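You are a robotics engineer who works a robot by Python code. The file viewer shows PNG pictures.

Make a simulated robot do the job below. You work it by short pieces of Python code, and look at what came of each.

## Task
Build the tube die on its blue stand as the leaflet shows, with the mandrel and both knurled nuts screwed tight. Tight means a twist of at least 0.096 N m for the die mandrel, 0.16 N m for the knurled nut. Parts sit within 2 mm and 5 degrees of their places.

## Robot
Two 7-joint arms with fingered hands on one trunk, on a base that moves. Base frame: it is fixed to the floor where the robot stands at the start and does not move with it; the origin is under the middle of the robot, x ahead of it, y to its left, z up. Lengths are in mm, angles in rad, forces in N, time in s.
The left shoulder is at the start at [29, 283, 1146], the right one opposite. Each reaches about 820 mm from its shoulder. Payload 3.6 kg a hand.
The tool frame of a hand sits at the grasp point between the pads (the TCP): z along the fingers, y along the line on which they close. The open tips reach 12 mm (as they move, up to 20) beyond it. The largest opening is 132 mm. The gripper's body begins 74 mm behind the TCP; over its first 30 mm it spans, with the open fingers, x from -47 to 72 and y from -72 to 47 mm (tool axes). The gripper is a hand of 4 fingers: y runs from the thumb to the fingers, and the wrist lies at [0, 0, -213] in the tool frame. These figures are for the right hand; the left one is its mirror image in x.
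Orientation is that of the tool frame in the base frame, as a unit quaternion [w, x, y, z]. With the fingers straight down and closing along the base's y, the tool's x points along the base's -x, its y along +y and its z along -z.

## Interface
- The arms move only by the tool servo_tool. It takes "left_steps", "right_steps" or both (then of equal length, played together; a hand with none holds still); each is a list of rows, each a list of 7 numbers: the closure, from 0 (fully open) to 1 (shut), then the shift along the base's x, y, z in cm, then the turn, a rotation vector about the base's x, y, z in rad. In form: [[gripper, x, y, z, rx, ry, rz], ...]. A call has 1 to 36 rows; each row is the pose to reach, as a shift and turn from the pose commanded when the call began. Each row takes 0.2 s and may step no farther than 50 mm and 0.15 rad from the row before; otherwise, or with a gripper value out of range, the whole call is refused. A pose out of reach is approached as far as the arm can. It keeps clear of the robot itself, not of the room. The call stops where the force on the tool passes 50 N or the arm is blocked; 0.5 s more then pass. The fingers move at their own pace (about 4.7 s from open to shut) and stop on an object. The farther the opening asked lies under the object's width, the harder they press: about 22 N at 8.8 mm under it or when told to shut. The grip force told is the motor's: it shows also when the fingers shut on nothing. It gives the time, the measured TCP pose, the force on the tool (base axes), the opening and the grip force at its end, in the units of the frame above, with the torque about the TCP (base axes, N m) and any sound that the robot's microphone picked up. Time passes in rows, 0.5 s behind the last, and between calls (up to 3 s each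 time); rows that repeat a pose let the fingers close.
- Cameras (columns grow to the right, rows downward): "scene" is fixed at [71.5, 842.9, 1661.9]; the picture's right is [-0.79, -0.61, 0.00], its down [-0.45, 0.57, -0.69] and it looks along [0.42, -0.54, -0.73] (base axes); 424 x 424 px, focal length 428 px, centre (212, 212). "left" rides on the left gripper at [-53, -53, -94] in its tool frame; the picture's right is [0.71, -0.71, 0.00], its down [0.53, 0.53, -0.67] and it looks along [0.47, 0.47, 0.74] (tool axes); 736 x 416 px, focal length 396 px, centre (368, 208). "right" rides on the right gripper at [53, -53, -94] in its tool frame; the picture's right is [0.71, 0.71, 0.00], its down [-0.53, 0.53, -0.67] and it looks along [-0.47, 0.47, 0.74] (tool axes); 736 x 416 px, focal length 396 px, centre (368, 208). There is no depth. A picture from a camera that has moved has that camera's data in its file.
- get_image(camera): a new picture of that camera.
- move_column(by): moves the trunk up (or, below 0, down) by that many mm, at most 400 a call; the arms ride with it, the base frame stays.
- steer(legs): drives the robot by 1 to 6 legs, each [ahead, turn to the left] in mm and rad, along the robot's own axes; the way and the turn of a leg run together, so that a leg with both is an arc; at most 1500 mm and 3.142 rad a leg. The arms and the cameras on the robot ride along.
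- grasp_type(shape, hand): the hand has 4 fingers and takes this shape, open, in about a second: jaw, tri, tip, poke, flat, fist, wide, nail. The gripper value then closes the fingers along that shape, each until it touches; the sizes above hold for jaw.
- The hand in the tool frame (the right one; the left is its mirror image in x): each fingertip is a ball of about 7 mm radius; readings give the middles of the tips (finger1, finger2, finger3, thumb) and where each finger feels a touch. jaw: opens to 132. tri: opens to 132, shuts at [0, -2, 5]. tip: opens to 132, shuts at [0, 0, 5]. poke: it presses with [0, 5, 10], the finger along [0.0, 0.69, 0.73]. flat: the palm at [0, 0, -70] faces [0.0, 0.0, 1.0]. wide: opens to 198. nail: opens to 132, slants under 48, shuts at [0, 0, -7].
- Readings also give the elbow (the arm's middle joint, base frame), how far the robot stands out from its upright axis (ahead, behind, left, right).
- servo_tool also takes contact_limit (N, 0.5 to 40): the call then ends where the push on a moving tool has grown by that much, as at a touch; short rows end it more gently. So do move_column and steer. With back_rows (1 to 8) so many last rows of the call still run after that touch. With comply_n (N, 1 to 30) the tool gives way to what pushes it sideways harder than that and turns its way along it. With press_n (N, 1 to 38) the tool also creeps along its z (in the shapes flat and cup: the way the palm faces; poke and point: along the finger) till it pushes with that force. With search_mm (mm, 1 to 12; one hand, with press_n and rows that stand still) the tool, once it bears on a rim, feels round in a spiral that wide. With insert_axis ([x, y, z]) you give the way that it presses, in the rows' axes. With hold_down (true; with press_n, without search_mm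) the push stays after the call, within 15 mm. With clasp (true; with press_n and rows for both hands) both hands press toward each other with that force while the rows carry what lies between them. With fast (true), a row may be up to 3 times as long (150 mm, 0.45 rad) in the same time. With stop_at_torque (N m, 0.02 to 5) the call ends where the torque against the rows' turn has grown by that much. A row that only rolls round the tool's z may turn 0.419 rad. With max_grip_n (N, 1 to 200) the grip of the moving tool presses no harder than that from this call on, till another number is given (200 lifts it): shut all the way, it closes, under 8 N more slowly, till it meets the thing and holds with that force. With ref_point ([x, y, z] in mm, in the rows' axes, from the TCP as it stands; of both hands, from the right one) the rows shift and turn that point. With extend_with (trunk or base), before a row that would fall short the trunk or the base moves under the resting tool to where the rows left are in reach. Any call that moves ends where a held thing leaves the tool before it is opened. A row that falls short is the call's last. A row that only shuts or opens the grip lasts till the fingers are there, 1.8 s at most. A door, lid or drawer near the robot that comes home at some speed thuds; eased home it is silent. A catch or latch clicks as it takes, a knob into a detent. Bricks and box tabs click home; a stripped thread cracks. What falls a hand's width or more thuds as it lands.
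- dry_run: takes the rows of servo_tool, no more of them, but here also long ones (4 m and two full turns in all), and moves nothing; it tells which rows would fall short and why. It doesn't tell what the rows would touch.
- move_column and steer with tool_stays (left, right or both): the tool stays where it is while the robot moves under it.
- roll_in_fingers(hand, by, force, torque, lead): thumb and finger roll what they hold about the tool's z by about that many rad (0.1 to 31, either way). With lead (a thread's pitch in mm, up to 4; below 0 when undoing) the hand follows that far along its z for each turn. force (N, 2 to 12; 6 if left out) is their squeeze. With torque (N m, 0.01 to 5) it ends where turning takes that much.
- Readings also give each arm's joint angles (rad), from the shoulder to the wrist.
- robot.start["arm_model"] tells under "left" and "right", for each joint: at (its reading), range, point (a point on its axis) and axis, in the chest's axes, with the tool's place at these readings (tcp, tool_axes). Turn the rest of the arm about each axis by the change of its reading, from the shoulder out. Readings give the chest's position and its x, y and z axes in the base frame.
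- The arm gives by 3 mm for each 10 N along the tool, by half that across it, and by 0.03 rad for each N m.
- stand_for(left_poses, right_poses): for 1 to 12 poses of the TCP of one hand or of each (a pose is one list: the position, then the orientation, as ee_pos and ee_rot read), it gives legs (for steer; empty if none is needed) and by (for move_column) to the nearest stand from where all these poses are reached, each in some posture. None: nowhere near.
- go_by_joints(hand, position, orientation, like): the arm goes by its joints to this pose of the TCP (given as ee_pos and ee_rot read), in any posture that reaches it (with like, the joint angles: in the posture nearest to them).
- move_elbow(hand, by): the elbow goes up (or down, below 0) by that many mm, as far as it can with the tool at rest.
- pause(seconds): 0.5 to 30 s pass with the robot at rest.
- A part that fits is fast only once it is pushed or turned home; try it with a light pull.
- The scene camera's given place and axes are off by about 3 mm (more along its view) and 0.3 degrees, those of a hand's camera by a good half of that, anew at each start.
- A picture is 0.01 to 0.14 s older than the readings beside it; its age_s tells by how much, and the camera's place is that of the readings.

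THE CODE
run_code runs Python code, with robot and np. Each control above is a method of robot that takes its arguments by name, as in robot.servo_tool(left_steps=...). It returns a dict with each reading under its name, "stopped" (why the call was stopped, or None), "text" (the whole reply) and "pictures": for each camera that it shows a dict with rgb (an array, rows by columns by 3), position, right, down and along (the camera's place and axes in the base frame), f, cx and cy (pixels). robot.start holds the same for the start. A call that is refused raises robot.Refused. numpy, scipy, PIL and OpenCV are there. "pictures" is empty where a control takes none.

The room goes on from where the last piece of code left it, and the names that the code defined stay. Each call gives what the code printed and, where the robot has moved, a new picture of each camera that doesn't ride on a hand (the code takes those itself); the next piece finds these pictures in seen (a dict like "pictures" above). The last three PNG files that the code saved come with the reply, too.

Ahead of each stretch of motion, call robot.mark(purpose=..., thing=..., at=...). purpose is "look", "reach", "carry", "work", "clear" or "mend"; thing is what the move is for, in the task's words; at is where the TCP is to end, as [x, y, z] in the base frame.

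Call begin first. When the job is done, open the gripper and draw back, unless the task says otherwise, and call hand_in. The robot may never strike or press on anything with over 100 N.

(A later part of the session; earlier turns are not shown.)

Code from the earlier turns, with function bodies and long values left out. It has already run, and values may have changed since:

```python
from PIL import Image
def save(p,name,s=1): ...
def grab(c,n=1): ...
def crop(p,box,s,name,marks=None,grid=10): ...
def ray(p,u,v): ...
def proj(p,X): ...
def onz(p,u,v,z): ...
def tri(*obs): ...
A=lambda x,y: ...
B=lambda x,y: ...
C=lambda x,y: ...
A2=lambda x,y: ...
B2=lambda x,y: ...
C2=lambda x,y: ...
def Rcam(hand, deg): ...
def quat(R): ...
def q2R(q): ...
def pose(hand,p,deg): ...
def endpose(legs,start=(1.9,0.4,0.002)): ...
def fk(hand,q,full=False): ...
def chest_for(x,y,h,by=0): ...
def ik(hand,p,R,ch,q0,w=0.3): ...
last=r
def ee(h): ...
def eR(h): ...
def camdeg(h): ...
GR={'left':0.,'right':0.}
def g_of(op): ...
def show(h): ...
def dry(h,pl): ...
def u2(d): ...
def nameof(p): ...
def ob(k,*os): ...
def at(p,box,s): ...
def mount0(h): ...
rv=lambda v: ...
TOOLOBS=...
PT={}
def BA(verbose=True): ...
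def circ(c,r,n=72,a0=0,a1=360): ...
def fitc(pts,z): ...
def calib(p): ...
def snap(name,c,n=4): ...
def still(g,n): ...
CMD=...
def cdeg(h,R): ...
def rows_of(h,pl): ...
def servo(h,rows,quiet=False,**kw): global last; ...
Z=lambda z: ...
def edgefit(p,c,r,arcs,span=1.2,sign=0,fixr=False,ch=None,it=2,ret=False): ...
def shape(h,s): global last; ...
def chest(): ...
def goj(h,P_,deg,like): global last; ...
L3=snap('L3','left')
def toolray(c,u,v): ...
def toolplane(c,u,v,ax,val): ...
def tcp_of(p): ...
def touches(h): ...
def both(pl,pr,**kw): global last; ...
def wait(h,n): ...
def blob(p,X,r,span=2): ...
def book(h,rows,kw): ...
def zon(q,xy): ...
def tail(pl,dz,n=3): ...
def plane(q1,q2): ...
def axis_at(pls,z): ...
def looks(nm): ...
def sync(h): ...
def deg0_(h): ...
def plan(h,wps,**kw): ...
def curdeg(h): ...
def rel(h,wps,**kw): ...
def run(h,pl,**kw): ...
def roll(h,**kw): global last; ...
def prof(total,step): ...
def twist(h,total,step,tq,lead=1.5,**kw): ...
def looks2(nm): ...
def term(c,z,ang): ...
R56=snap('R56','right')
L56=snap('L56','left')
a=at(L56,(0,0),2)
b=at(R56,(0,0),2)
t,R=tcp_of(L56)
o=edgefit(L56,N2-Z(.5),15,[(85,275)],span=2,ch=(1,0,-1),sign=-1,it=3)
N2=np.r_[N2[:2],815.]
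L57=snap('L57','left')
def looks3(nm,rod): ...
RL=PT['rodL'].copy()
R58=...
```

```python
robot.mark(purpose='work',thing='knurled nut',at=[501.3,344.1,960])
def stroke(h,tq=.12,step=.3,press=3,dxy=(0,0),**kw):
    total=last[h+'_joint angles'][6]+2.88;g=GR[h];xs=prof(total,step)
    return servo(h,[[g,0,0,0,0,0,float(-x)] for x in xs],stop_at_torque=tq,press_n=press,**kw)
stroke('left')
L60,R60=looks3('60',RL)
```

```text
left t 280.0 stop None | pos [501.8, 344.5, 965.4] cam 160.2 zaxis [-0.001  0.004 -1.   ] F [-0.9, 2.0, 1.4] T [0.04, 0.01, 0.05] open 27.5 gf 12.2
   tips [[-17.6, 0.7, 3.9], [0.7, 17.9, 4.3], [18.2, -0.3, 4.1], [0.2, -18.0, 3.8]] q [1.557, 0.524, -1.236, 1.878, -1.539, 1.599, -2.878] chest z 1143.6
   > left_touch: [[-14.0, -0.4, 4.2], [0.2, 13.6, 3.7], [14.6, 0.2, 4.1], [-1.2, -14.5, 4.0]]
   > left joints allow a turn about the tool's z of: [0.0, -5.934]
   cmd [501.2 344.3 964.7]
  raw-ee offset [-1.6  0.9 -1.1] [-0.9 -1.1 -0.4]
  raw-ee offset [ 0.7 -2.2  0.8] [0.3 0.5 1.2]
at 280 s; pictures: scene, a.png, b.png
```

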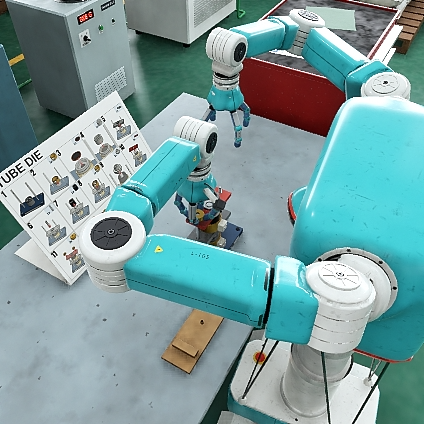

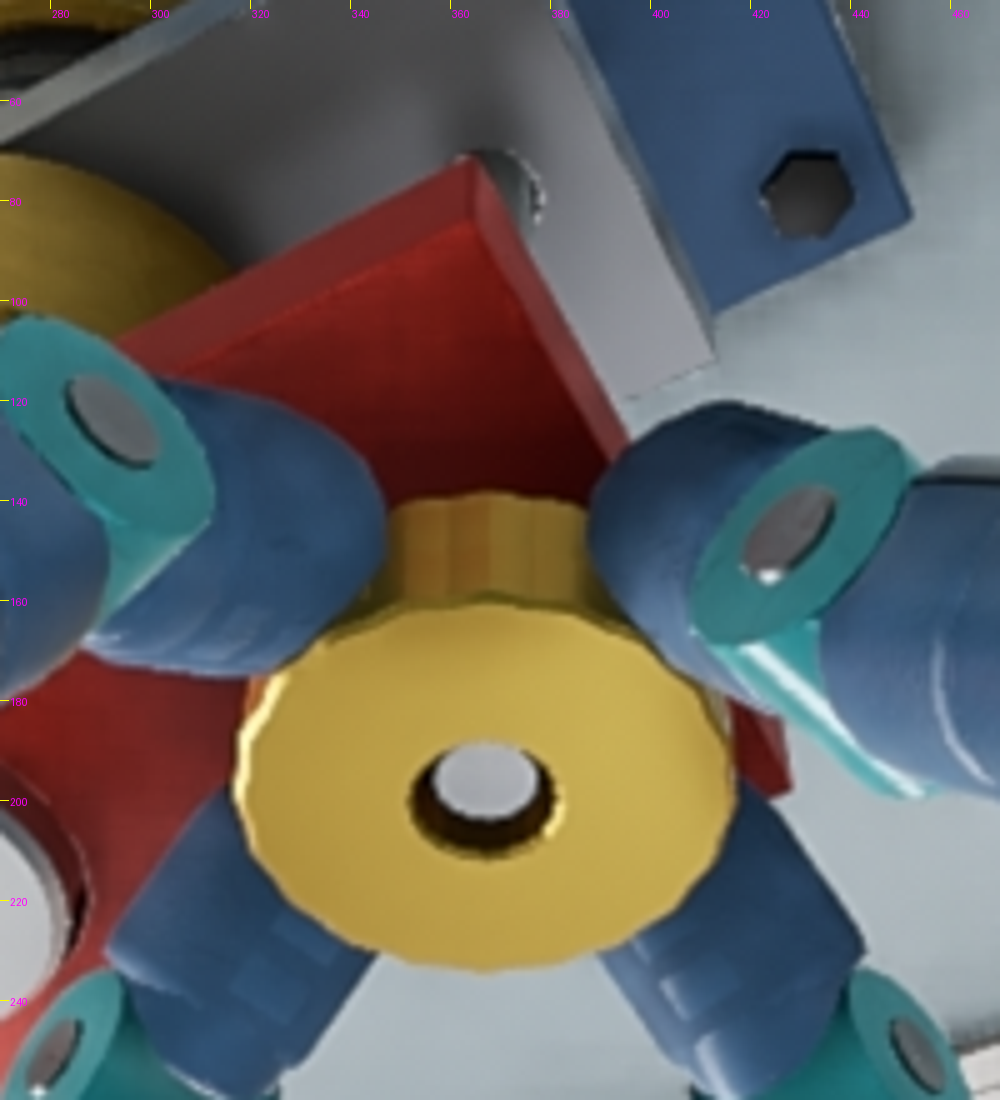

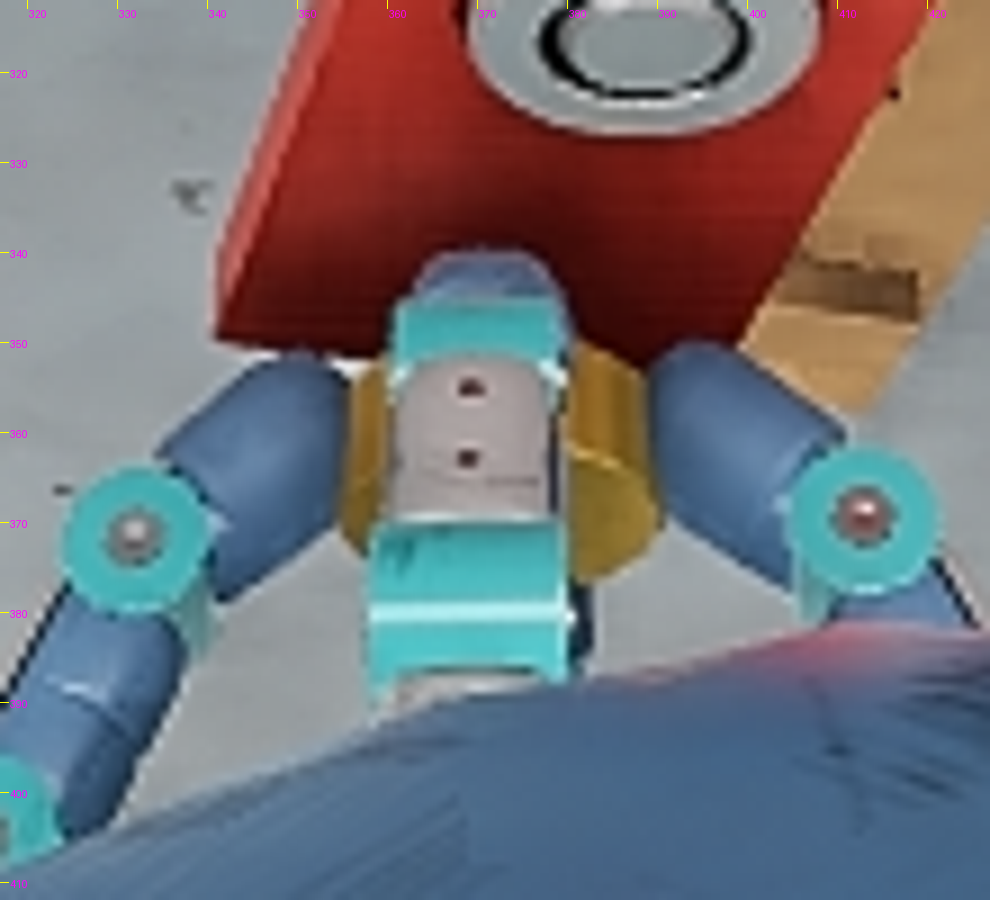

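```python
def regrip(h,opn=39,shut=20,grip=12):
    F_=np.array(last[h+'_ft_force'][:2]);dxy=np.clip(F_*.12,-.5,.5)/10
    total=2.85-last[h+'_joint angles'][6];xs=prof(total,.4);g=g_of(opn)
    rows=[[g,0,0,0,0,0,0]]+[[g,0,0,0,0,0,float(x)] for x in xs[:-1]]+[[g,float(dxy[0]),float(dxy[1]),.05,0,0,total]]
    rows+=[[g_of(shut)]+rows[-1][1:]]*2
    return servo(h,rows,quiet=True,max_grip_n=grip)
ims=[]
for i in range(3):
    regrip('left');print('regrip',last['left_ee_pos'],last['left_ft_force'],last['left_grasp_force'],last['left_touch'])
    if len(touches('left'))<4 or last['stopped']: break
    ims.append(crop(grab('right'),(330,240,460,390),3.5,None))
    stroke('left')
    if last['stopped'] or ee('left')[2]<961.3: break
L61,R61=looks3('61',RL);ims.append(crop(R61,(330,240,460,390),3.5,None))
Image.fromarray(np.hstack([np.array(i) for i in ims])).save('c.png')
```

```text
regrip [500.9, 344.7, 962.9] [0.5, 0.6, -0.2] 12.1 [[-13.6, 1.4, 4.6], [0.4, 13.5, 3.7], [14.0, -1.2, 4.5], [-1.1, -14.4, 4.2]]
left t 290.9 stop None | pos [500.8, 344.7, 962.8] cam 160.5 zaxis [ 0.  0. -1.] F [0.8, 1.9, 3.1] T [0.0, -0.02, 0.01] open 27.0 gf 11.8
   tips [[-17.6, 0.7, 3.9], [0.7, 17.9, 4.3], [18.2, -0.3, 4.1], [0.2, -18.0, 3.8]] q [1.548, 0.524, -1.236, 1.88, -1.546, 1.595, -2.873] chest z 1143.8
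   > left_touch: [[-14.7, 0.4, 4.0], [0.4, 14.4, 3.9], [13.4, 0.4, 3.9], [0.6, -13.7, 3.8]]
   > left joints allow a turn about the tool's z of: [0.0, -5.934]
   cmd [500.7 344.6 962.3]
regrip [501.3, 345.5, 960.2] [-1.6, -0.6, -0.8] 8.8 [[-15.8, 0.6, 4.2], [0.4, 14.9, 4.0], [14.9, -0.6, 4.1], [-1.5, -15.0, 3.8]]
left t 300.8 stop stopped in row 9 (left hand): the torque grew by the amount asked; the commanded pose is now the measured one | pos [501.8, 343.8, 954.2] cam 12.9 zaxis [ 0.009 -0.013 -1.   ] F [-1.3, -1.2, 0.6] T [-0.19, -0.11, -0.07] open 27.7 gf 11.6
   tips [[-13.3, 0.6, 4.0], [-0.1, 14.4, 2.8], [16.5, 0.1, 2.2], [-0.2, -14.3, 1.6]] q [1.553, 0.536, -1.267, 1.894, -1.557, 1.548, 0.834] chest z 1143.8
   > left_touch: [[-14.6, -0.5, -1.3], [-0.3, 15.7, -1.2], [12.9, -1.7, 4.0], [1.7, -15.2, 4.7]]
   > left joints allow a turn about the tool's z of: [3.84, -2.094]
   > stopped in row 9 (left hand): the torque grew by the amount asked; the commanded pose is now the measured one
   cmd [502.4 343.6 954.8]
  raw-ee offset [0.8 0.9 1.5] [-1.1 -0.3 -0.5]
  raw-ee offset [ 0.6 -2.2  0.7] [0.7 0.6 1.1]
at 301 s; pictures: scene, a.png, b.png, c.png
```

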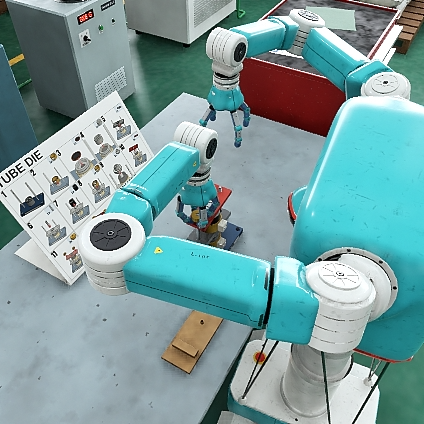

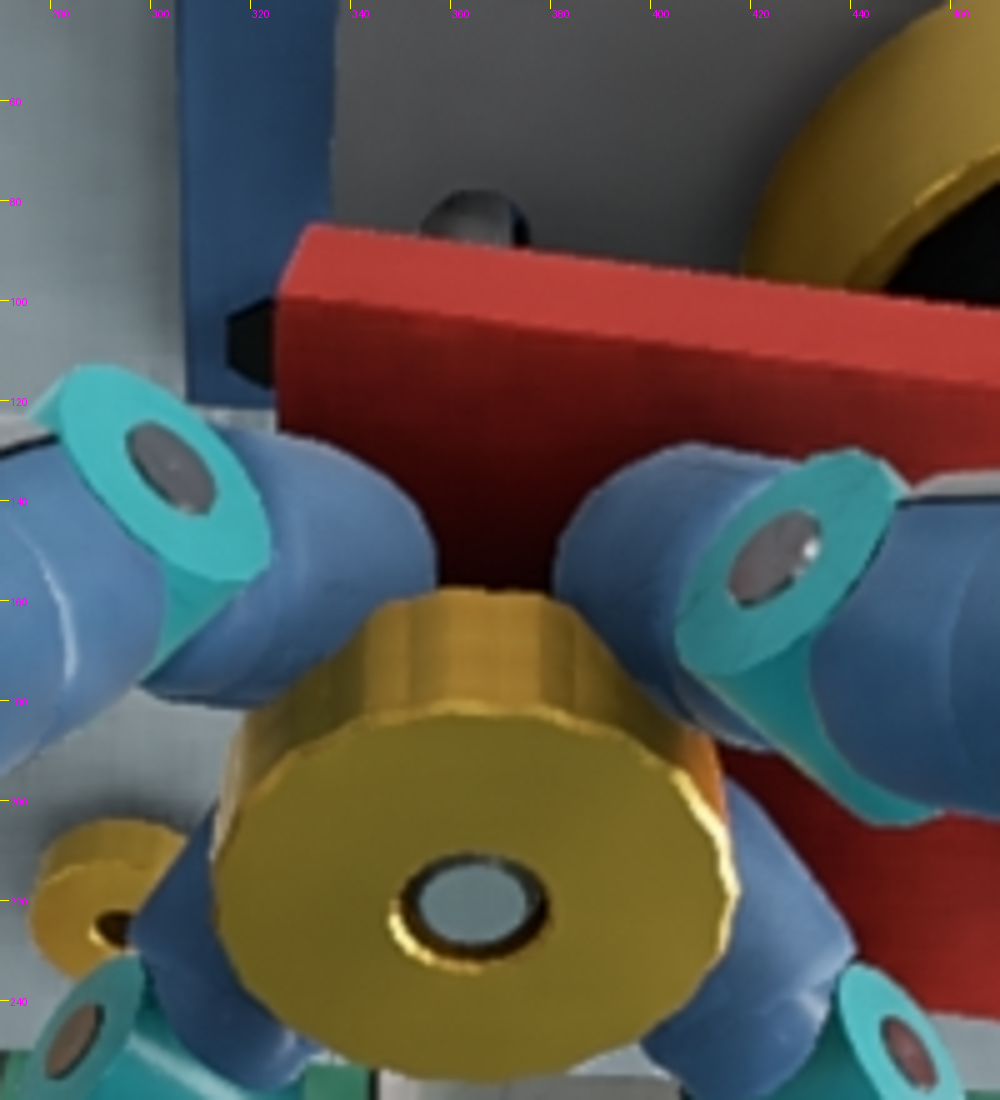

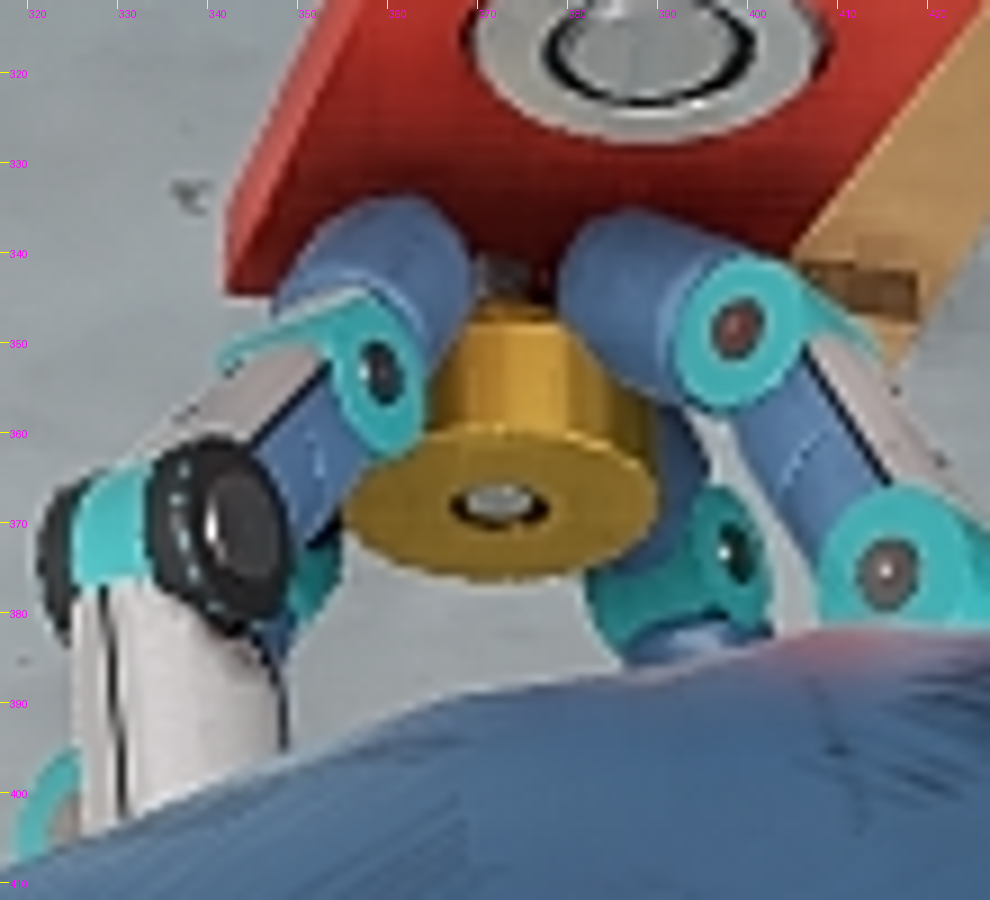

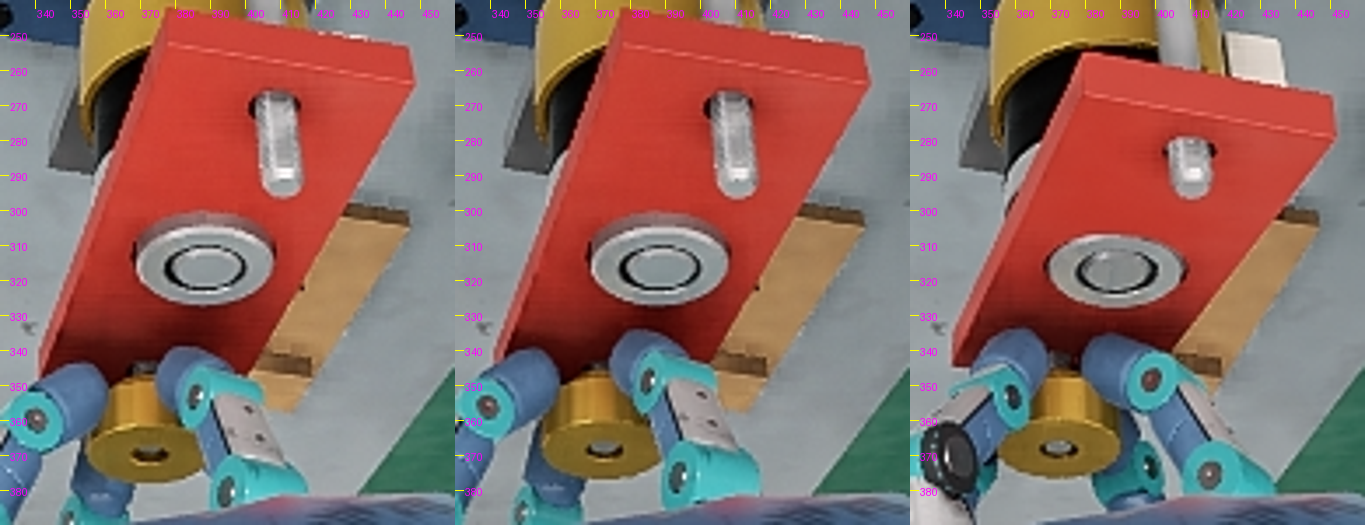

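```python
robot.mark(purpose='mend',thing='knurled nut',at=[501.3,344.5,966])
servo('left',still(g_of(38),1),quiet=True)
sync('left')
run('left',plan('left',[((501.2,344.6,965.5),curdeg('left'),None)],v=10))
L62,R62=looks3('62',RL)
Image.fromarray(np.hstack([np.array(crop(p,(330,170,460,390),4.5,None)) for p in (R58,R62)])).save('c.png')
```

```text
left t 304.3 stop None | pos [502.1, 343.6, 964.6] cam 13.0 zaxis [-0.002 -0.001 -1.   ] F [-1.8, 1.8, -1.7] T [0.01, 0.04, -0.03] open 35.4 gf 0.0
   tips [[-20.8, 0.0, 4.2], [0.2, 21.4, 4.2], [20.4, 0.3, 3.3], [0.2, -19.2, 3.3]] q [1.576, 0.529, -1.257, 1.876, -1.527, 1.573, 0.834] chest z 1143.8
   > left_touch: [[-14.8, 1.6, 4.3], [0.9, 15.6, 4.6], -, -]
   > left joints allow a turn about the tool's z of: [3.84, -2.094]
   cmd [501.2 344.6 965.5]
  raw-ee offset [0.3 2.4 0. ] [0.5 0.2 0.5]
  raw-ee offset [ 0.7 -2.2  0.8] [0.4 0.6 1.1]
at 304 s; pictures: scene, a.png, b.png, c.png
```

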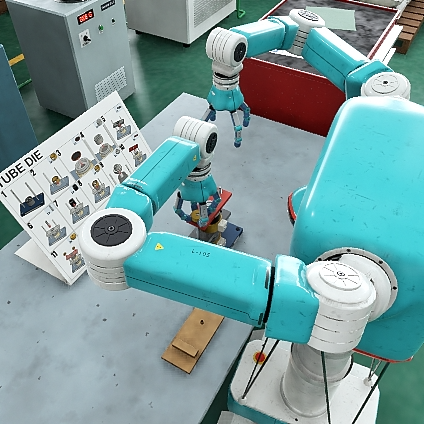

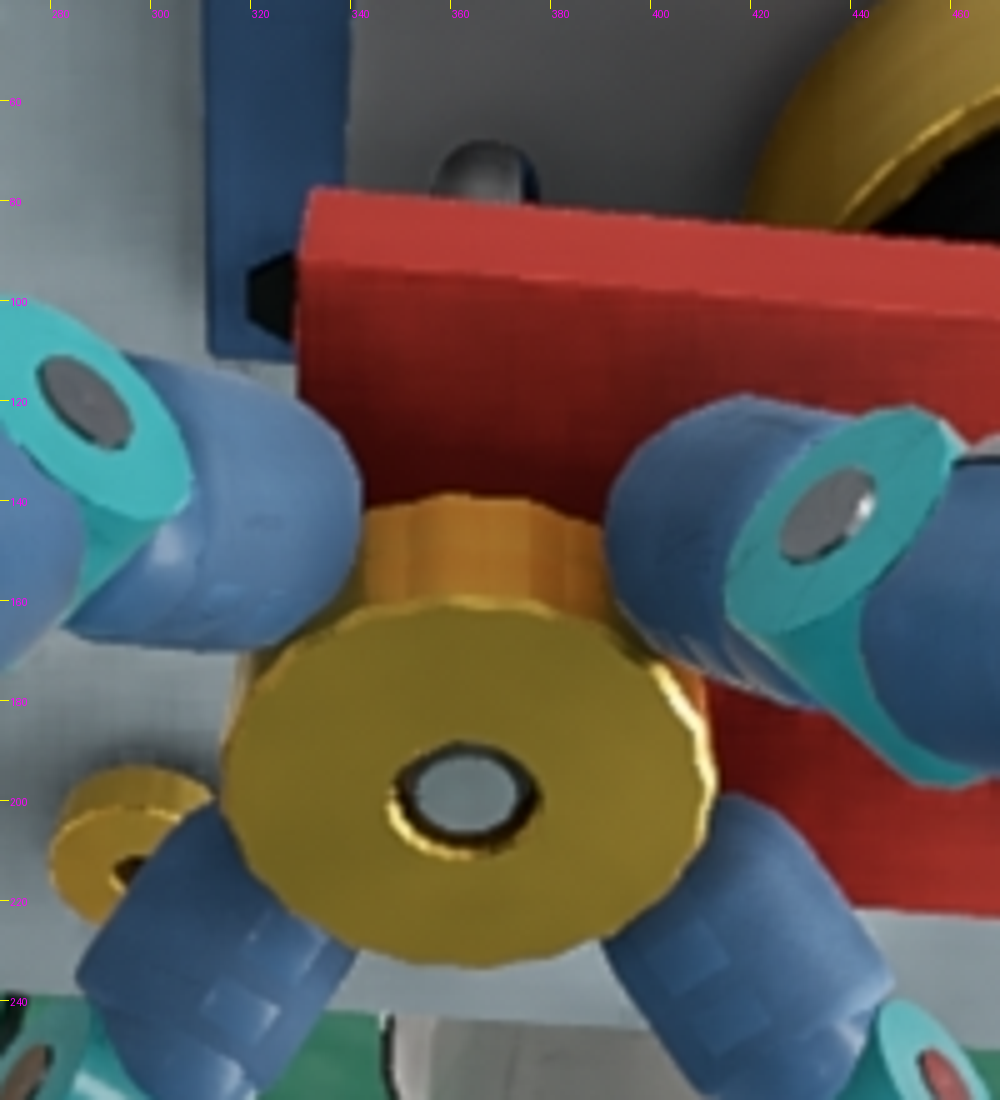

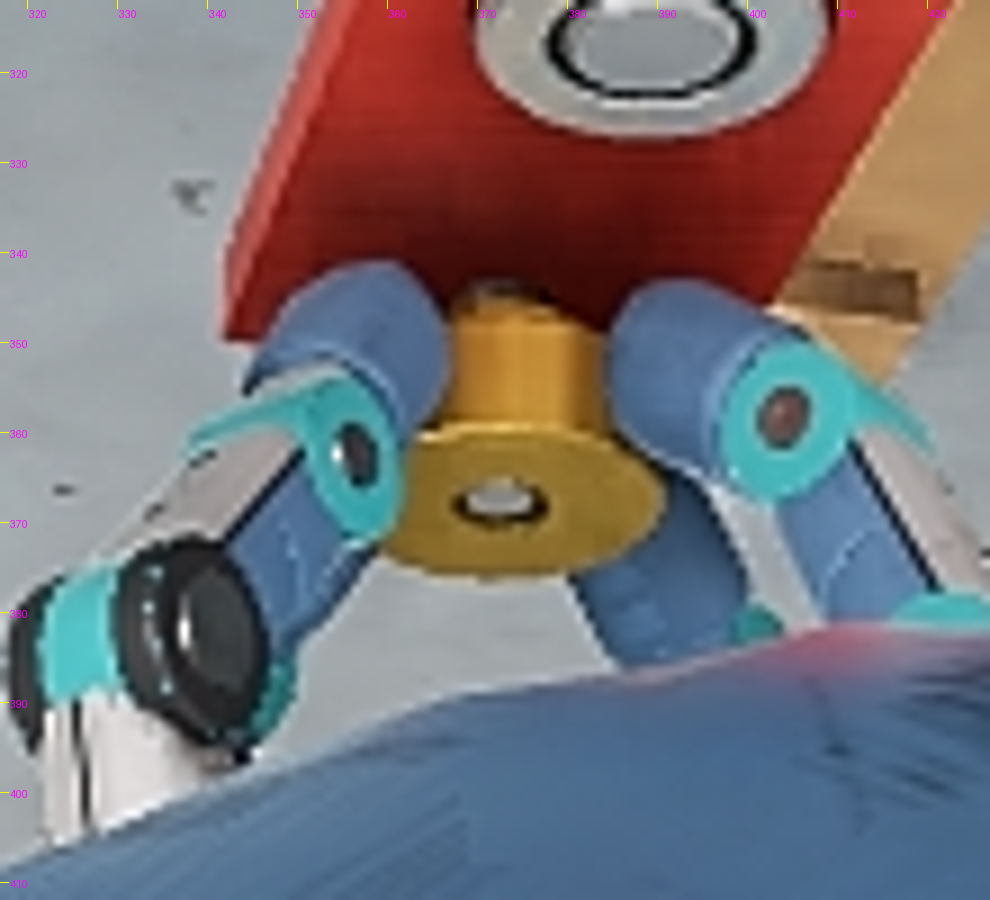

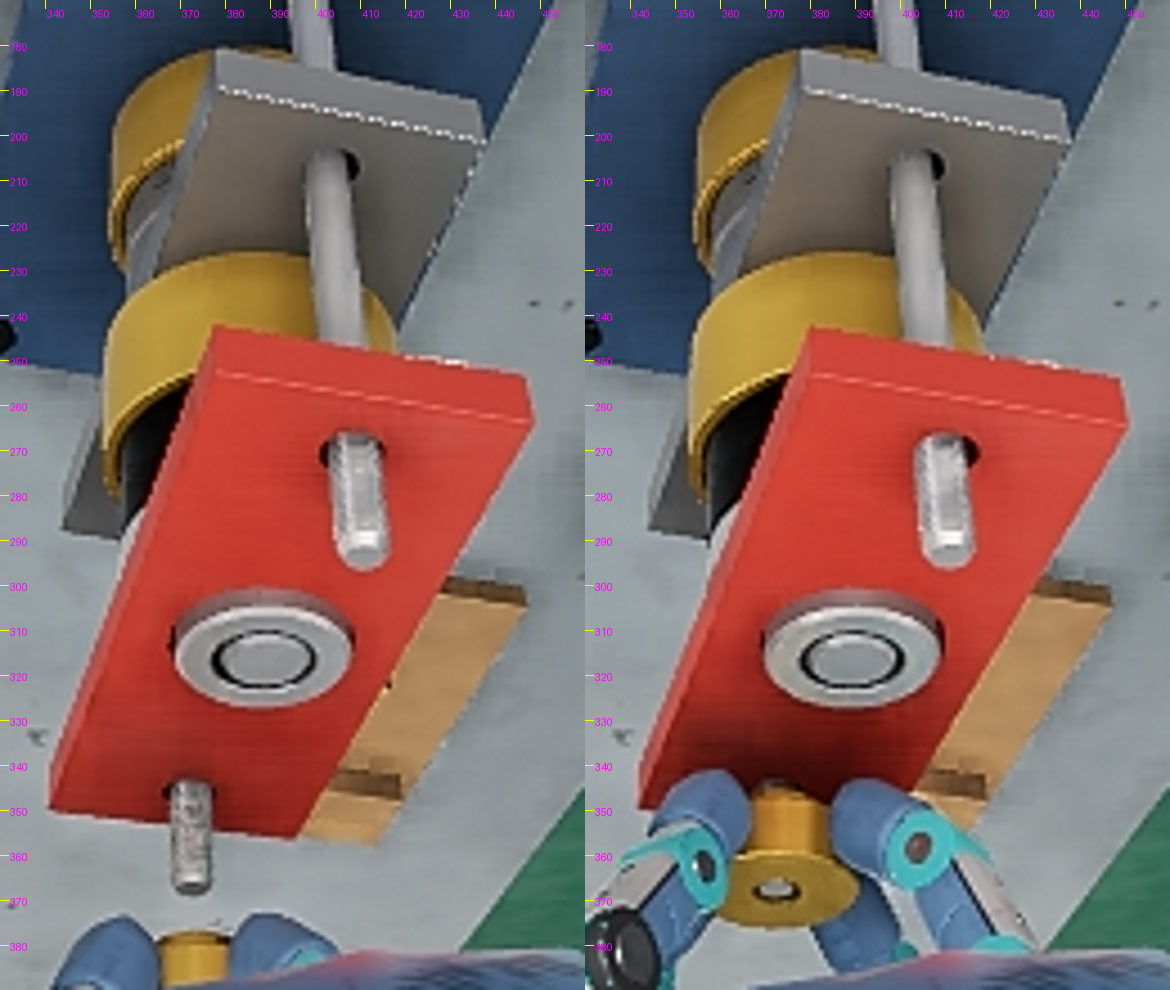

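```python
robot.mark(purpose='work',thing='knurled nut',at=[501.3,344.5,962.5])
def regrip(h,d=(0,0,0),opn=42,shut=20,grip=12,to=2.85):
    total=to-last[h+'_joint angles'][6];xs=prof(total,.4);g=g_of(opn);d=[float(x)/10 for x in d]
    rows=[[g,0,0,0,0,0,0],[g]+d+[0,0,0]]+[[g]+d+[0,0,float(x)] for x in xs]
    rows+=[[g_of(shut)]+rows[-1][1:]]*2
    servo(h,rows,quiet=True,max_grip_n=grip);print('regrip',last[h+'_ee_pos'],last[h+'_ft_force'],last[h+'_grasp_force'],last.get(h+'_touch'))
def stroke(h,tq=.12,step=.3): return twist(h,last[h+'_joint angles'][6]+2.88,step,tq)
regrip('left',d=1.3*u2(103)+[-.2,0,0])
ims=[crop(grab('right'),(330,240,460,390),4,None)]
if len(touches('left'))==4: stroke('left')
L63,R63=looks3('63',RL);ims.append(crop(R63,(330,240,460,390),4,None))
Image.fromarray(np.hstack([np.array(i) for i in ims])).save('c.png')
```

```text
regrip [501.1, 344.6, 964.3] [0.1, 1.3, -0.6] 8.4 [[-14.0, -1.3, 4.0], [-1.7, 14.5, 5.0], [15.0, 0.7, 4.4], [0.1, -13.7, 4.8]]
left t 313.3 stop None | pos [500.5, 345.3, 964.8] cam 160.2 zaxis [-0.002 -0.    -1.   ] F [0.7, -2.1, -0.3] T [0.0, -0.01, 0.0] open 25.3 gf 8.2
   tips [[-17.0, 0.1, 5.2], [-0.2, 19.0, 5.2], [18.7, -0.3, 5.0], [0.3, -18.3, 5.1]] q [1.536, 0.52, -1.22, 1.883, -1.552, 1.613, -2.878] chest z 1143.8
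   > left_touch: [[-13.7, -1.1, 4.5], [-1.4, 14.8, 5.0], [14.0, 1.5, 5.3], [1.4, -12.7, 4.7]]
   > left joints allow a turn about the tool's z of: [0.0, -5.934]
   cmd [500.8 345.5 963.8]
  raw-ee offset [-0.4  1.8 -0.6] [0.3 0.4 0.3]
  raw-ee offset [ 0.7 -2.2  0.8] [0.6 0.7 1.1]
at 313 s; pictures: scene, a.png, b.png, c.png
```

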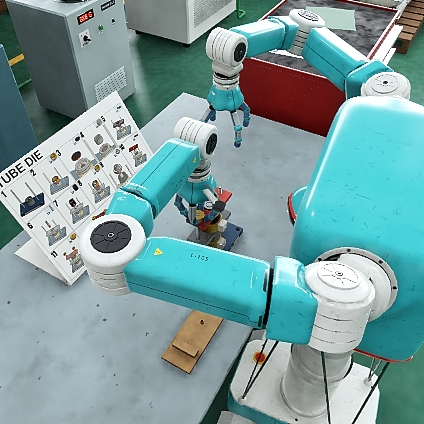

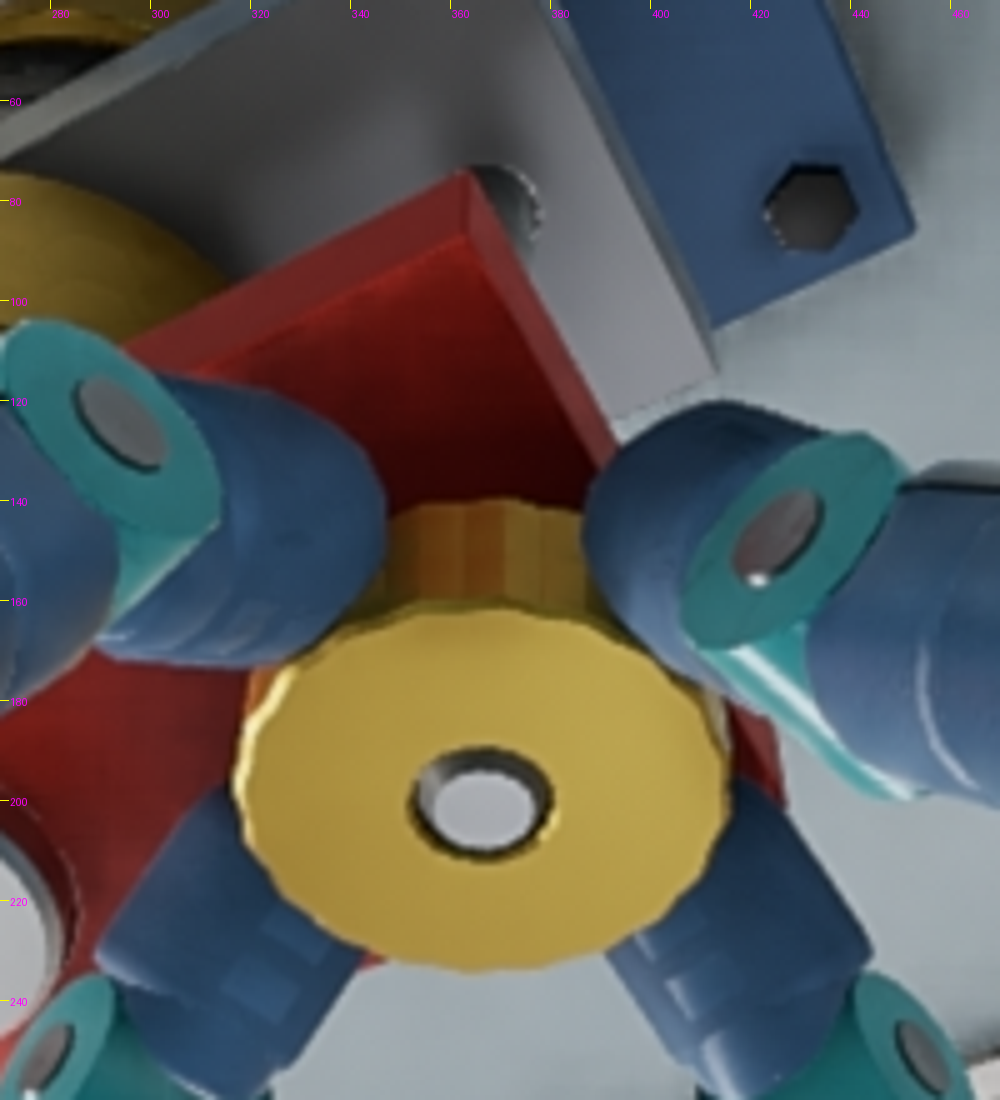

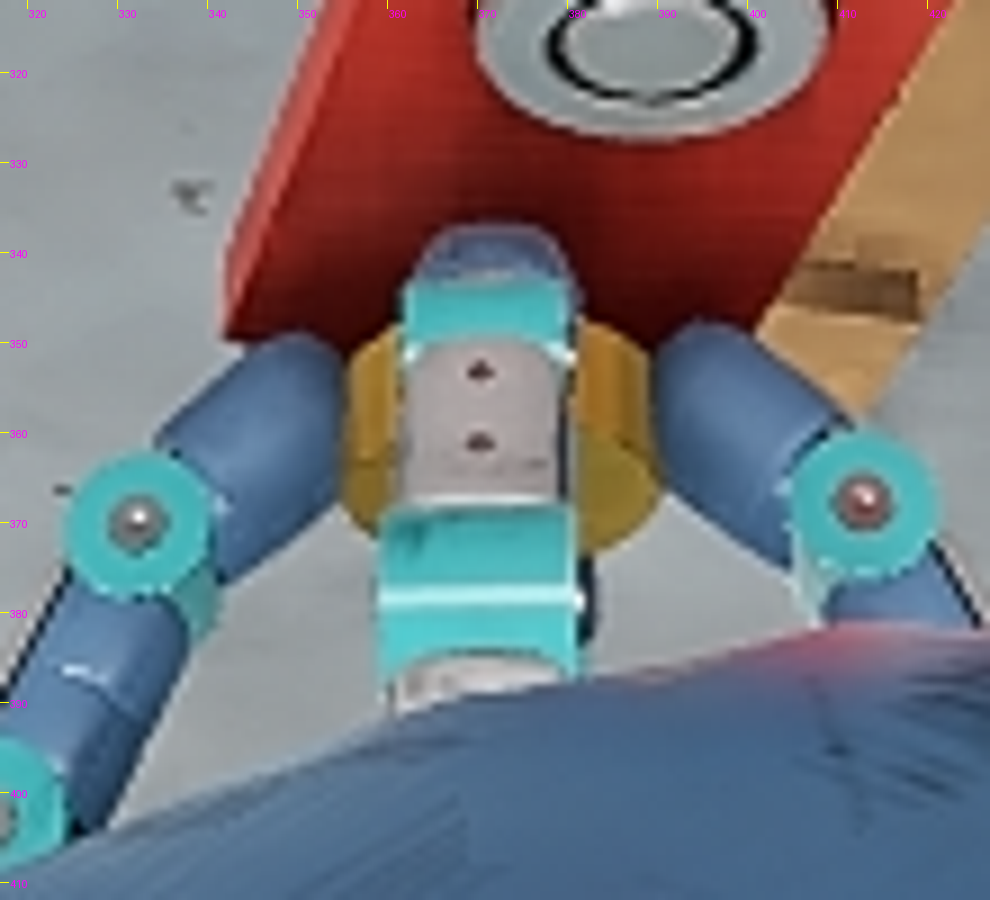

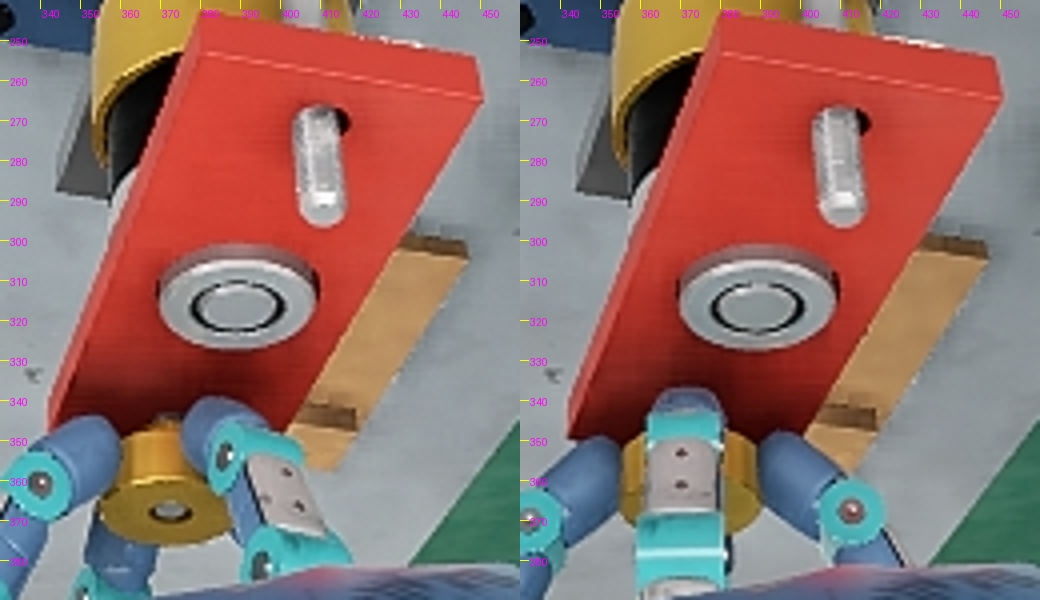

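```python
def cyc(nm,rod,d=(0,0,0),**kw):
    regrip('left',d=d,shut=16)
    ims=[crop(grab('right'),(330,240,460,390),4,None)]
    if len(touches('left'))==4 and not last['stopped']: stroke('left',**kw)
    L,R_=looks3(nm,rod);ims.append(crop(R_,(330,240,460,390),4,None))
    Image.fromarray(np.hstack([np.array(i) for i in ims])).save('c.png')
cyc('64',RL,d=(0,-.1,.3))
```

```text
regrip [500.9, 345.0, 962.7] [-1.6, 0.0, -1.0] 12.1 [[-14.5, 0.2, 4.5], [0.5, 13.7, 4.1], [13.6, 0.3, 4.4], [-1.1, -13.0, 3.3]]
left t 324.0 stop None | pos [500.5, 344.7, 961.3] cam 160.3 zaxis [ 0.  0. -1.] F [-1.2, 1.5, -0.4] T [0.01, 0.03, 0.02] open 26.4 gf 12.3
   tips [[-17.0, 0.1, 5.2], [0.5, 17.5, 4.4], [18.0, 0.0, 3.8], [-0.1, -18.1, 4.5]] q [1.538, 0.518, -1.232, 1.881, -1.557, 1.602, -2.876] chest z 1146.2
   > left_touch: [[-14.1, 0.3, 5.5], [0.4, 14.3, 4.7], [14.7, -0.1, 3.7], [0.1, -14.9, 3.8]]
   > left joints allow a turn about the tool's z of: [0.0, -5.934]
   cmd [500.8 345.4 962.7]
  raw-ee offset [0.6 1.1 1.9] [ 2.5 -2.5 -0.5]
  raw-ee offset [ 0.6 -2.2  0.8] [0.4 0.5 1.1]
at 324 s; pictures: scene, a.png, b.png, c.png
```

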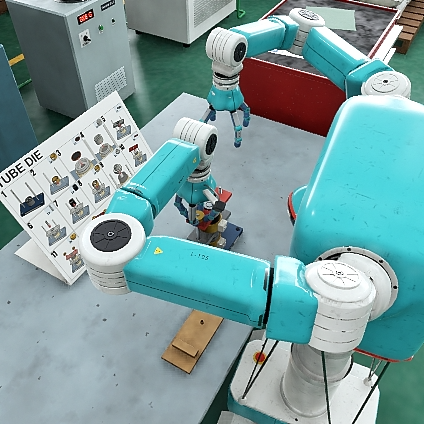

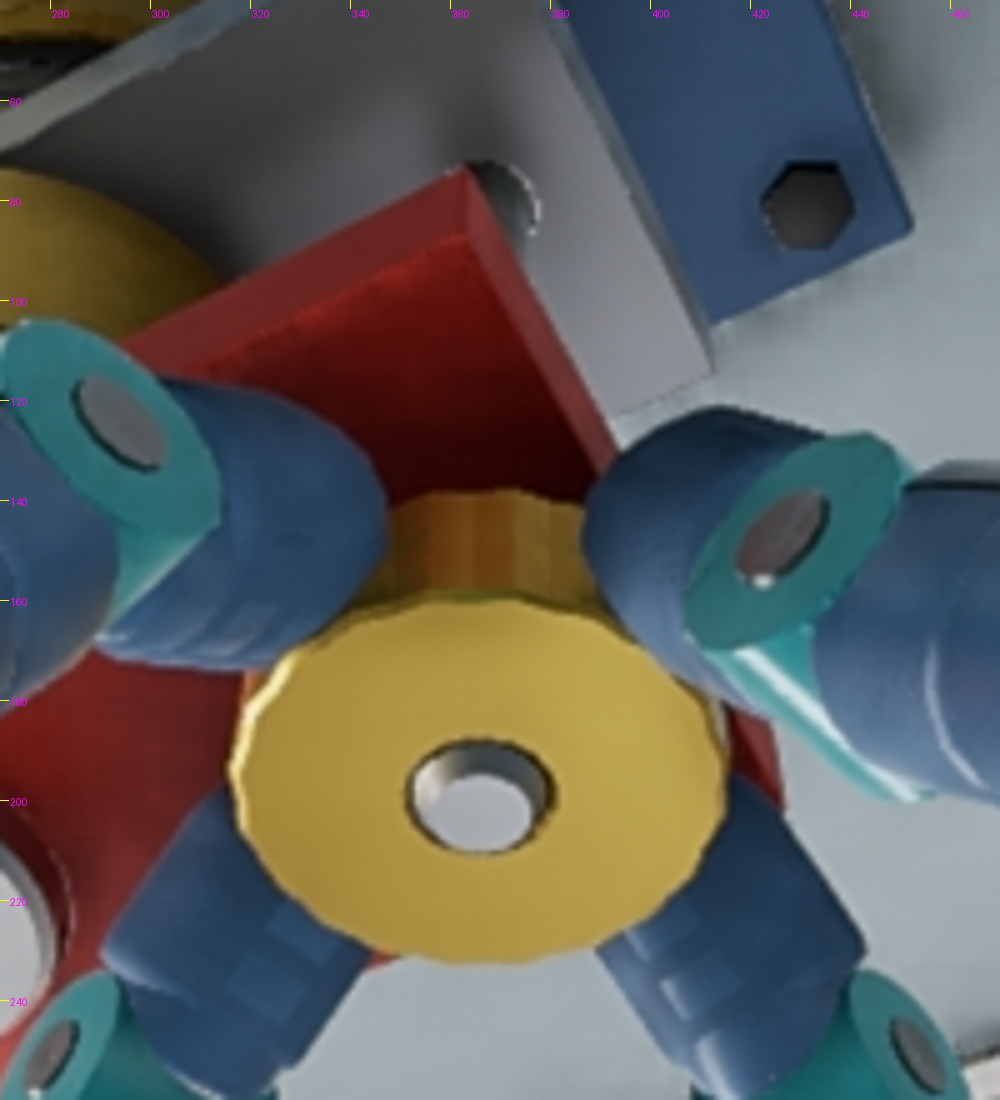

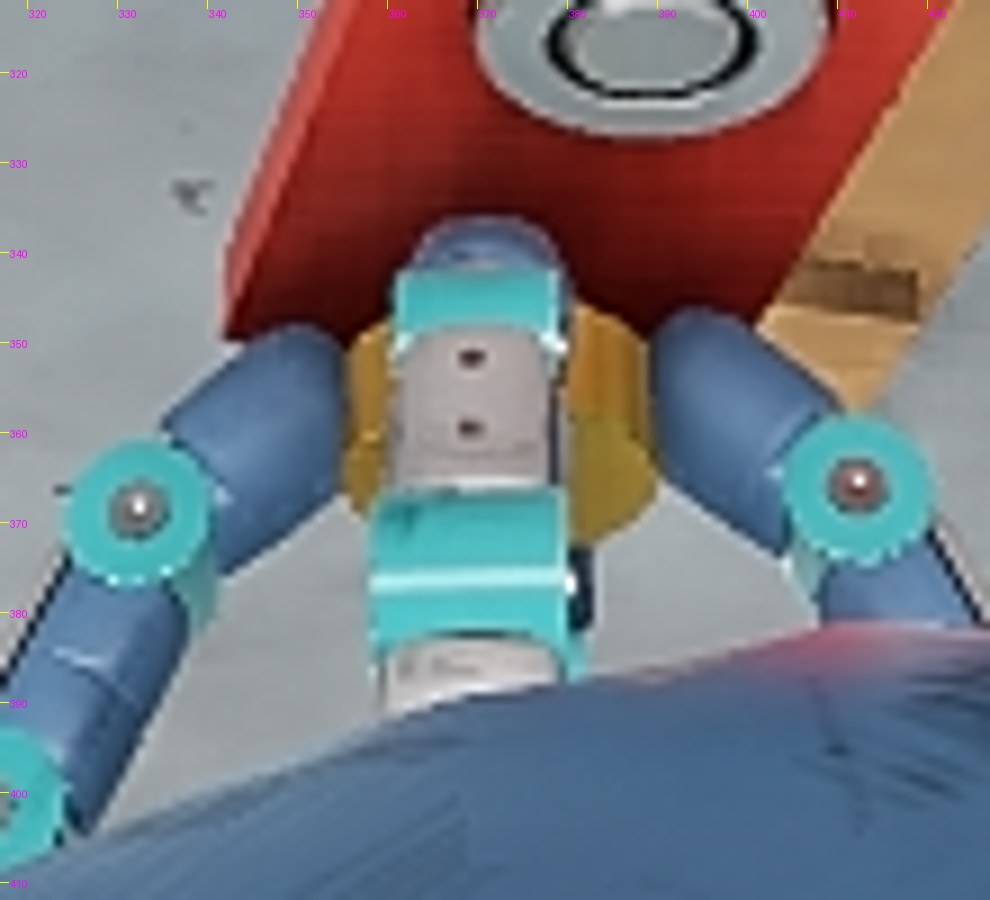

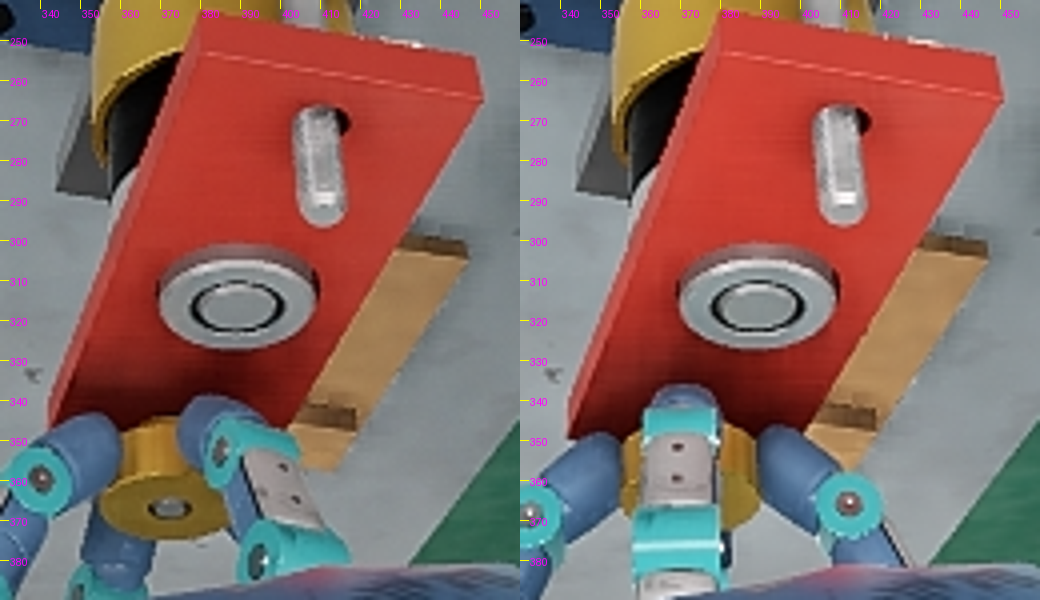

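```python
import inspect
L,R_=looks3('65a',RL); save(R_,'c.png',2)
```

```text
raw-ee offset [0.6 1.1 1.9] [ 2.5 -2.5 -0.5]
  raw-ee offset [ 0.6 -2.2  0.8] [0.4 0.5 1.1]
at 324 s; pictures: a.png, b.png, c.png
```

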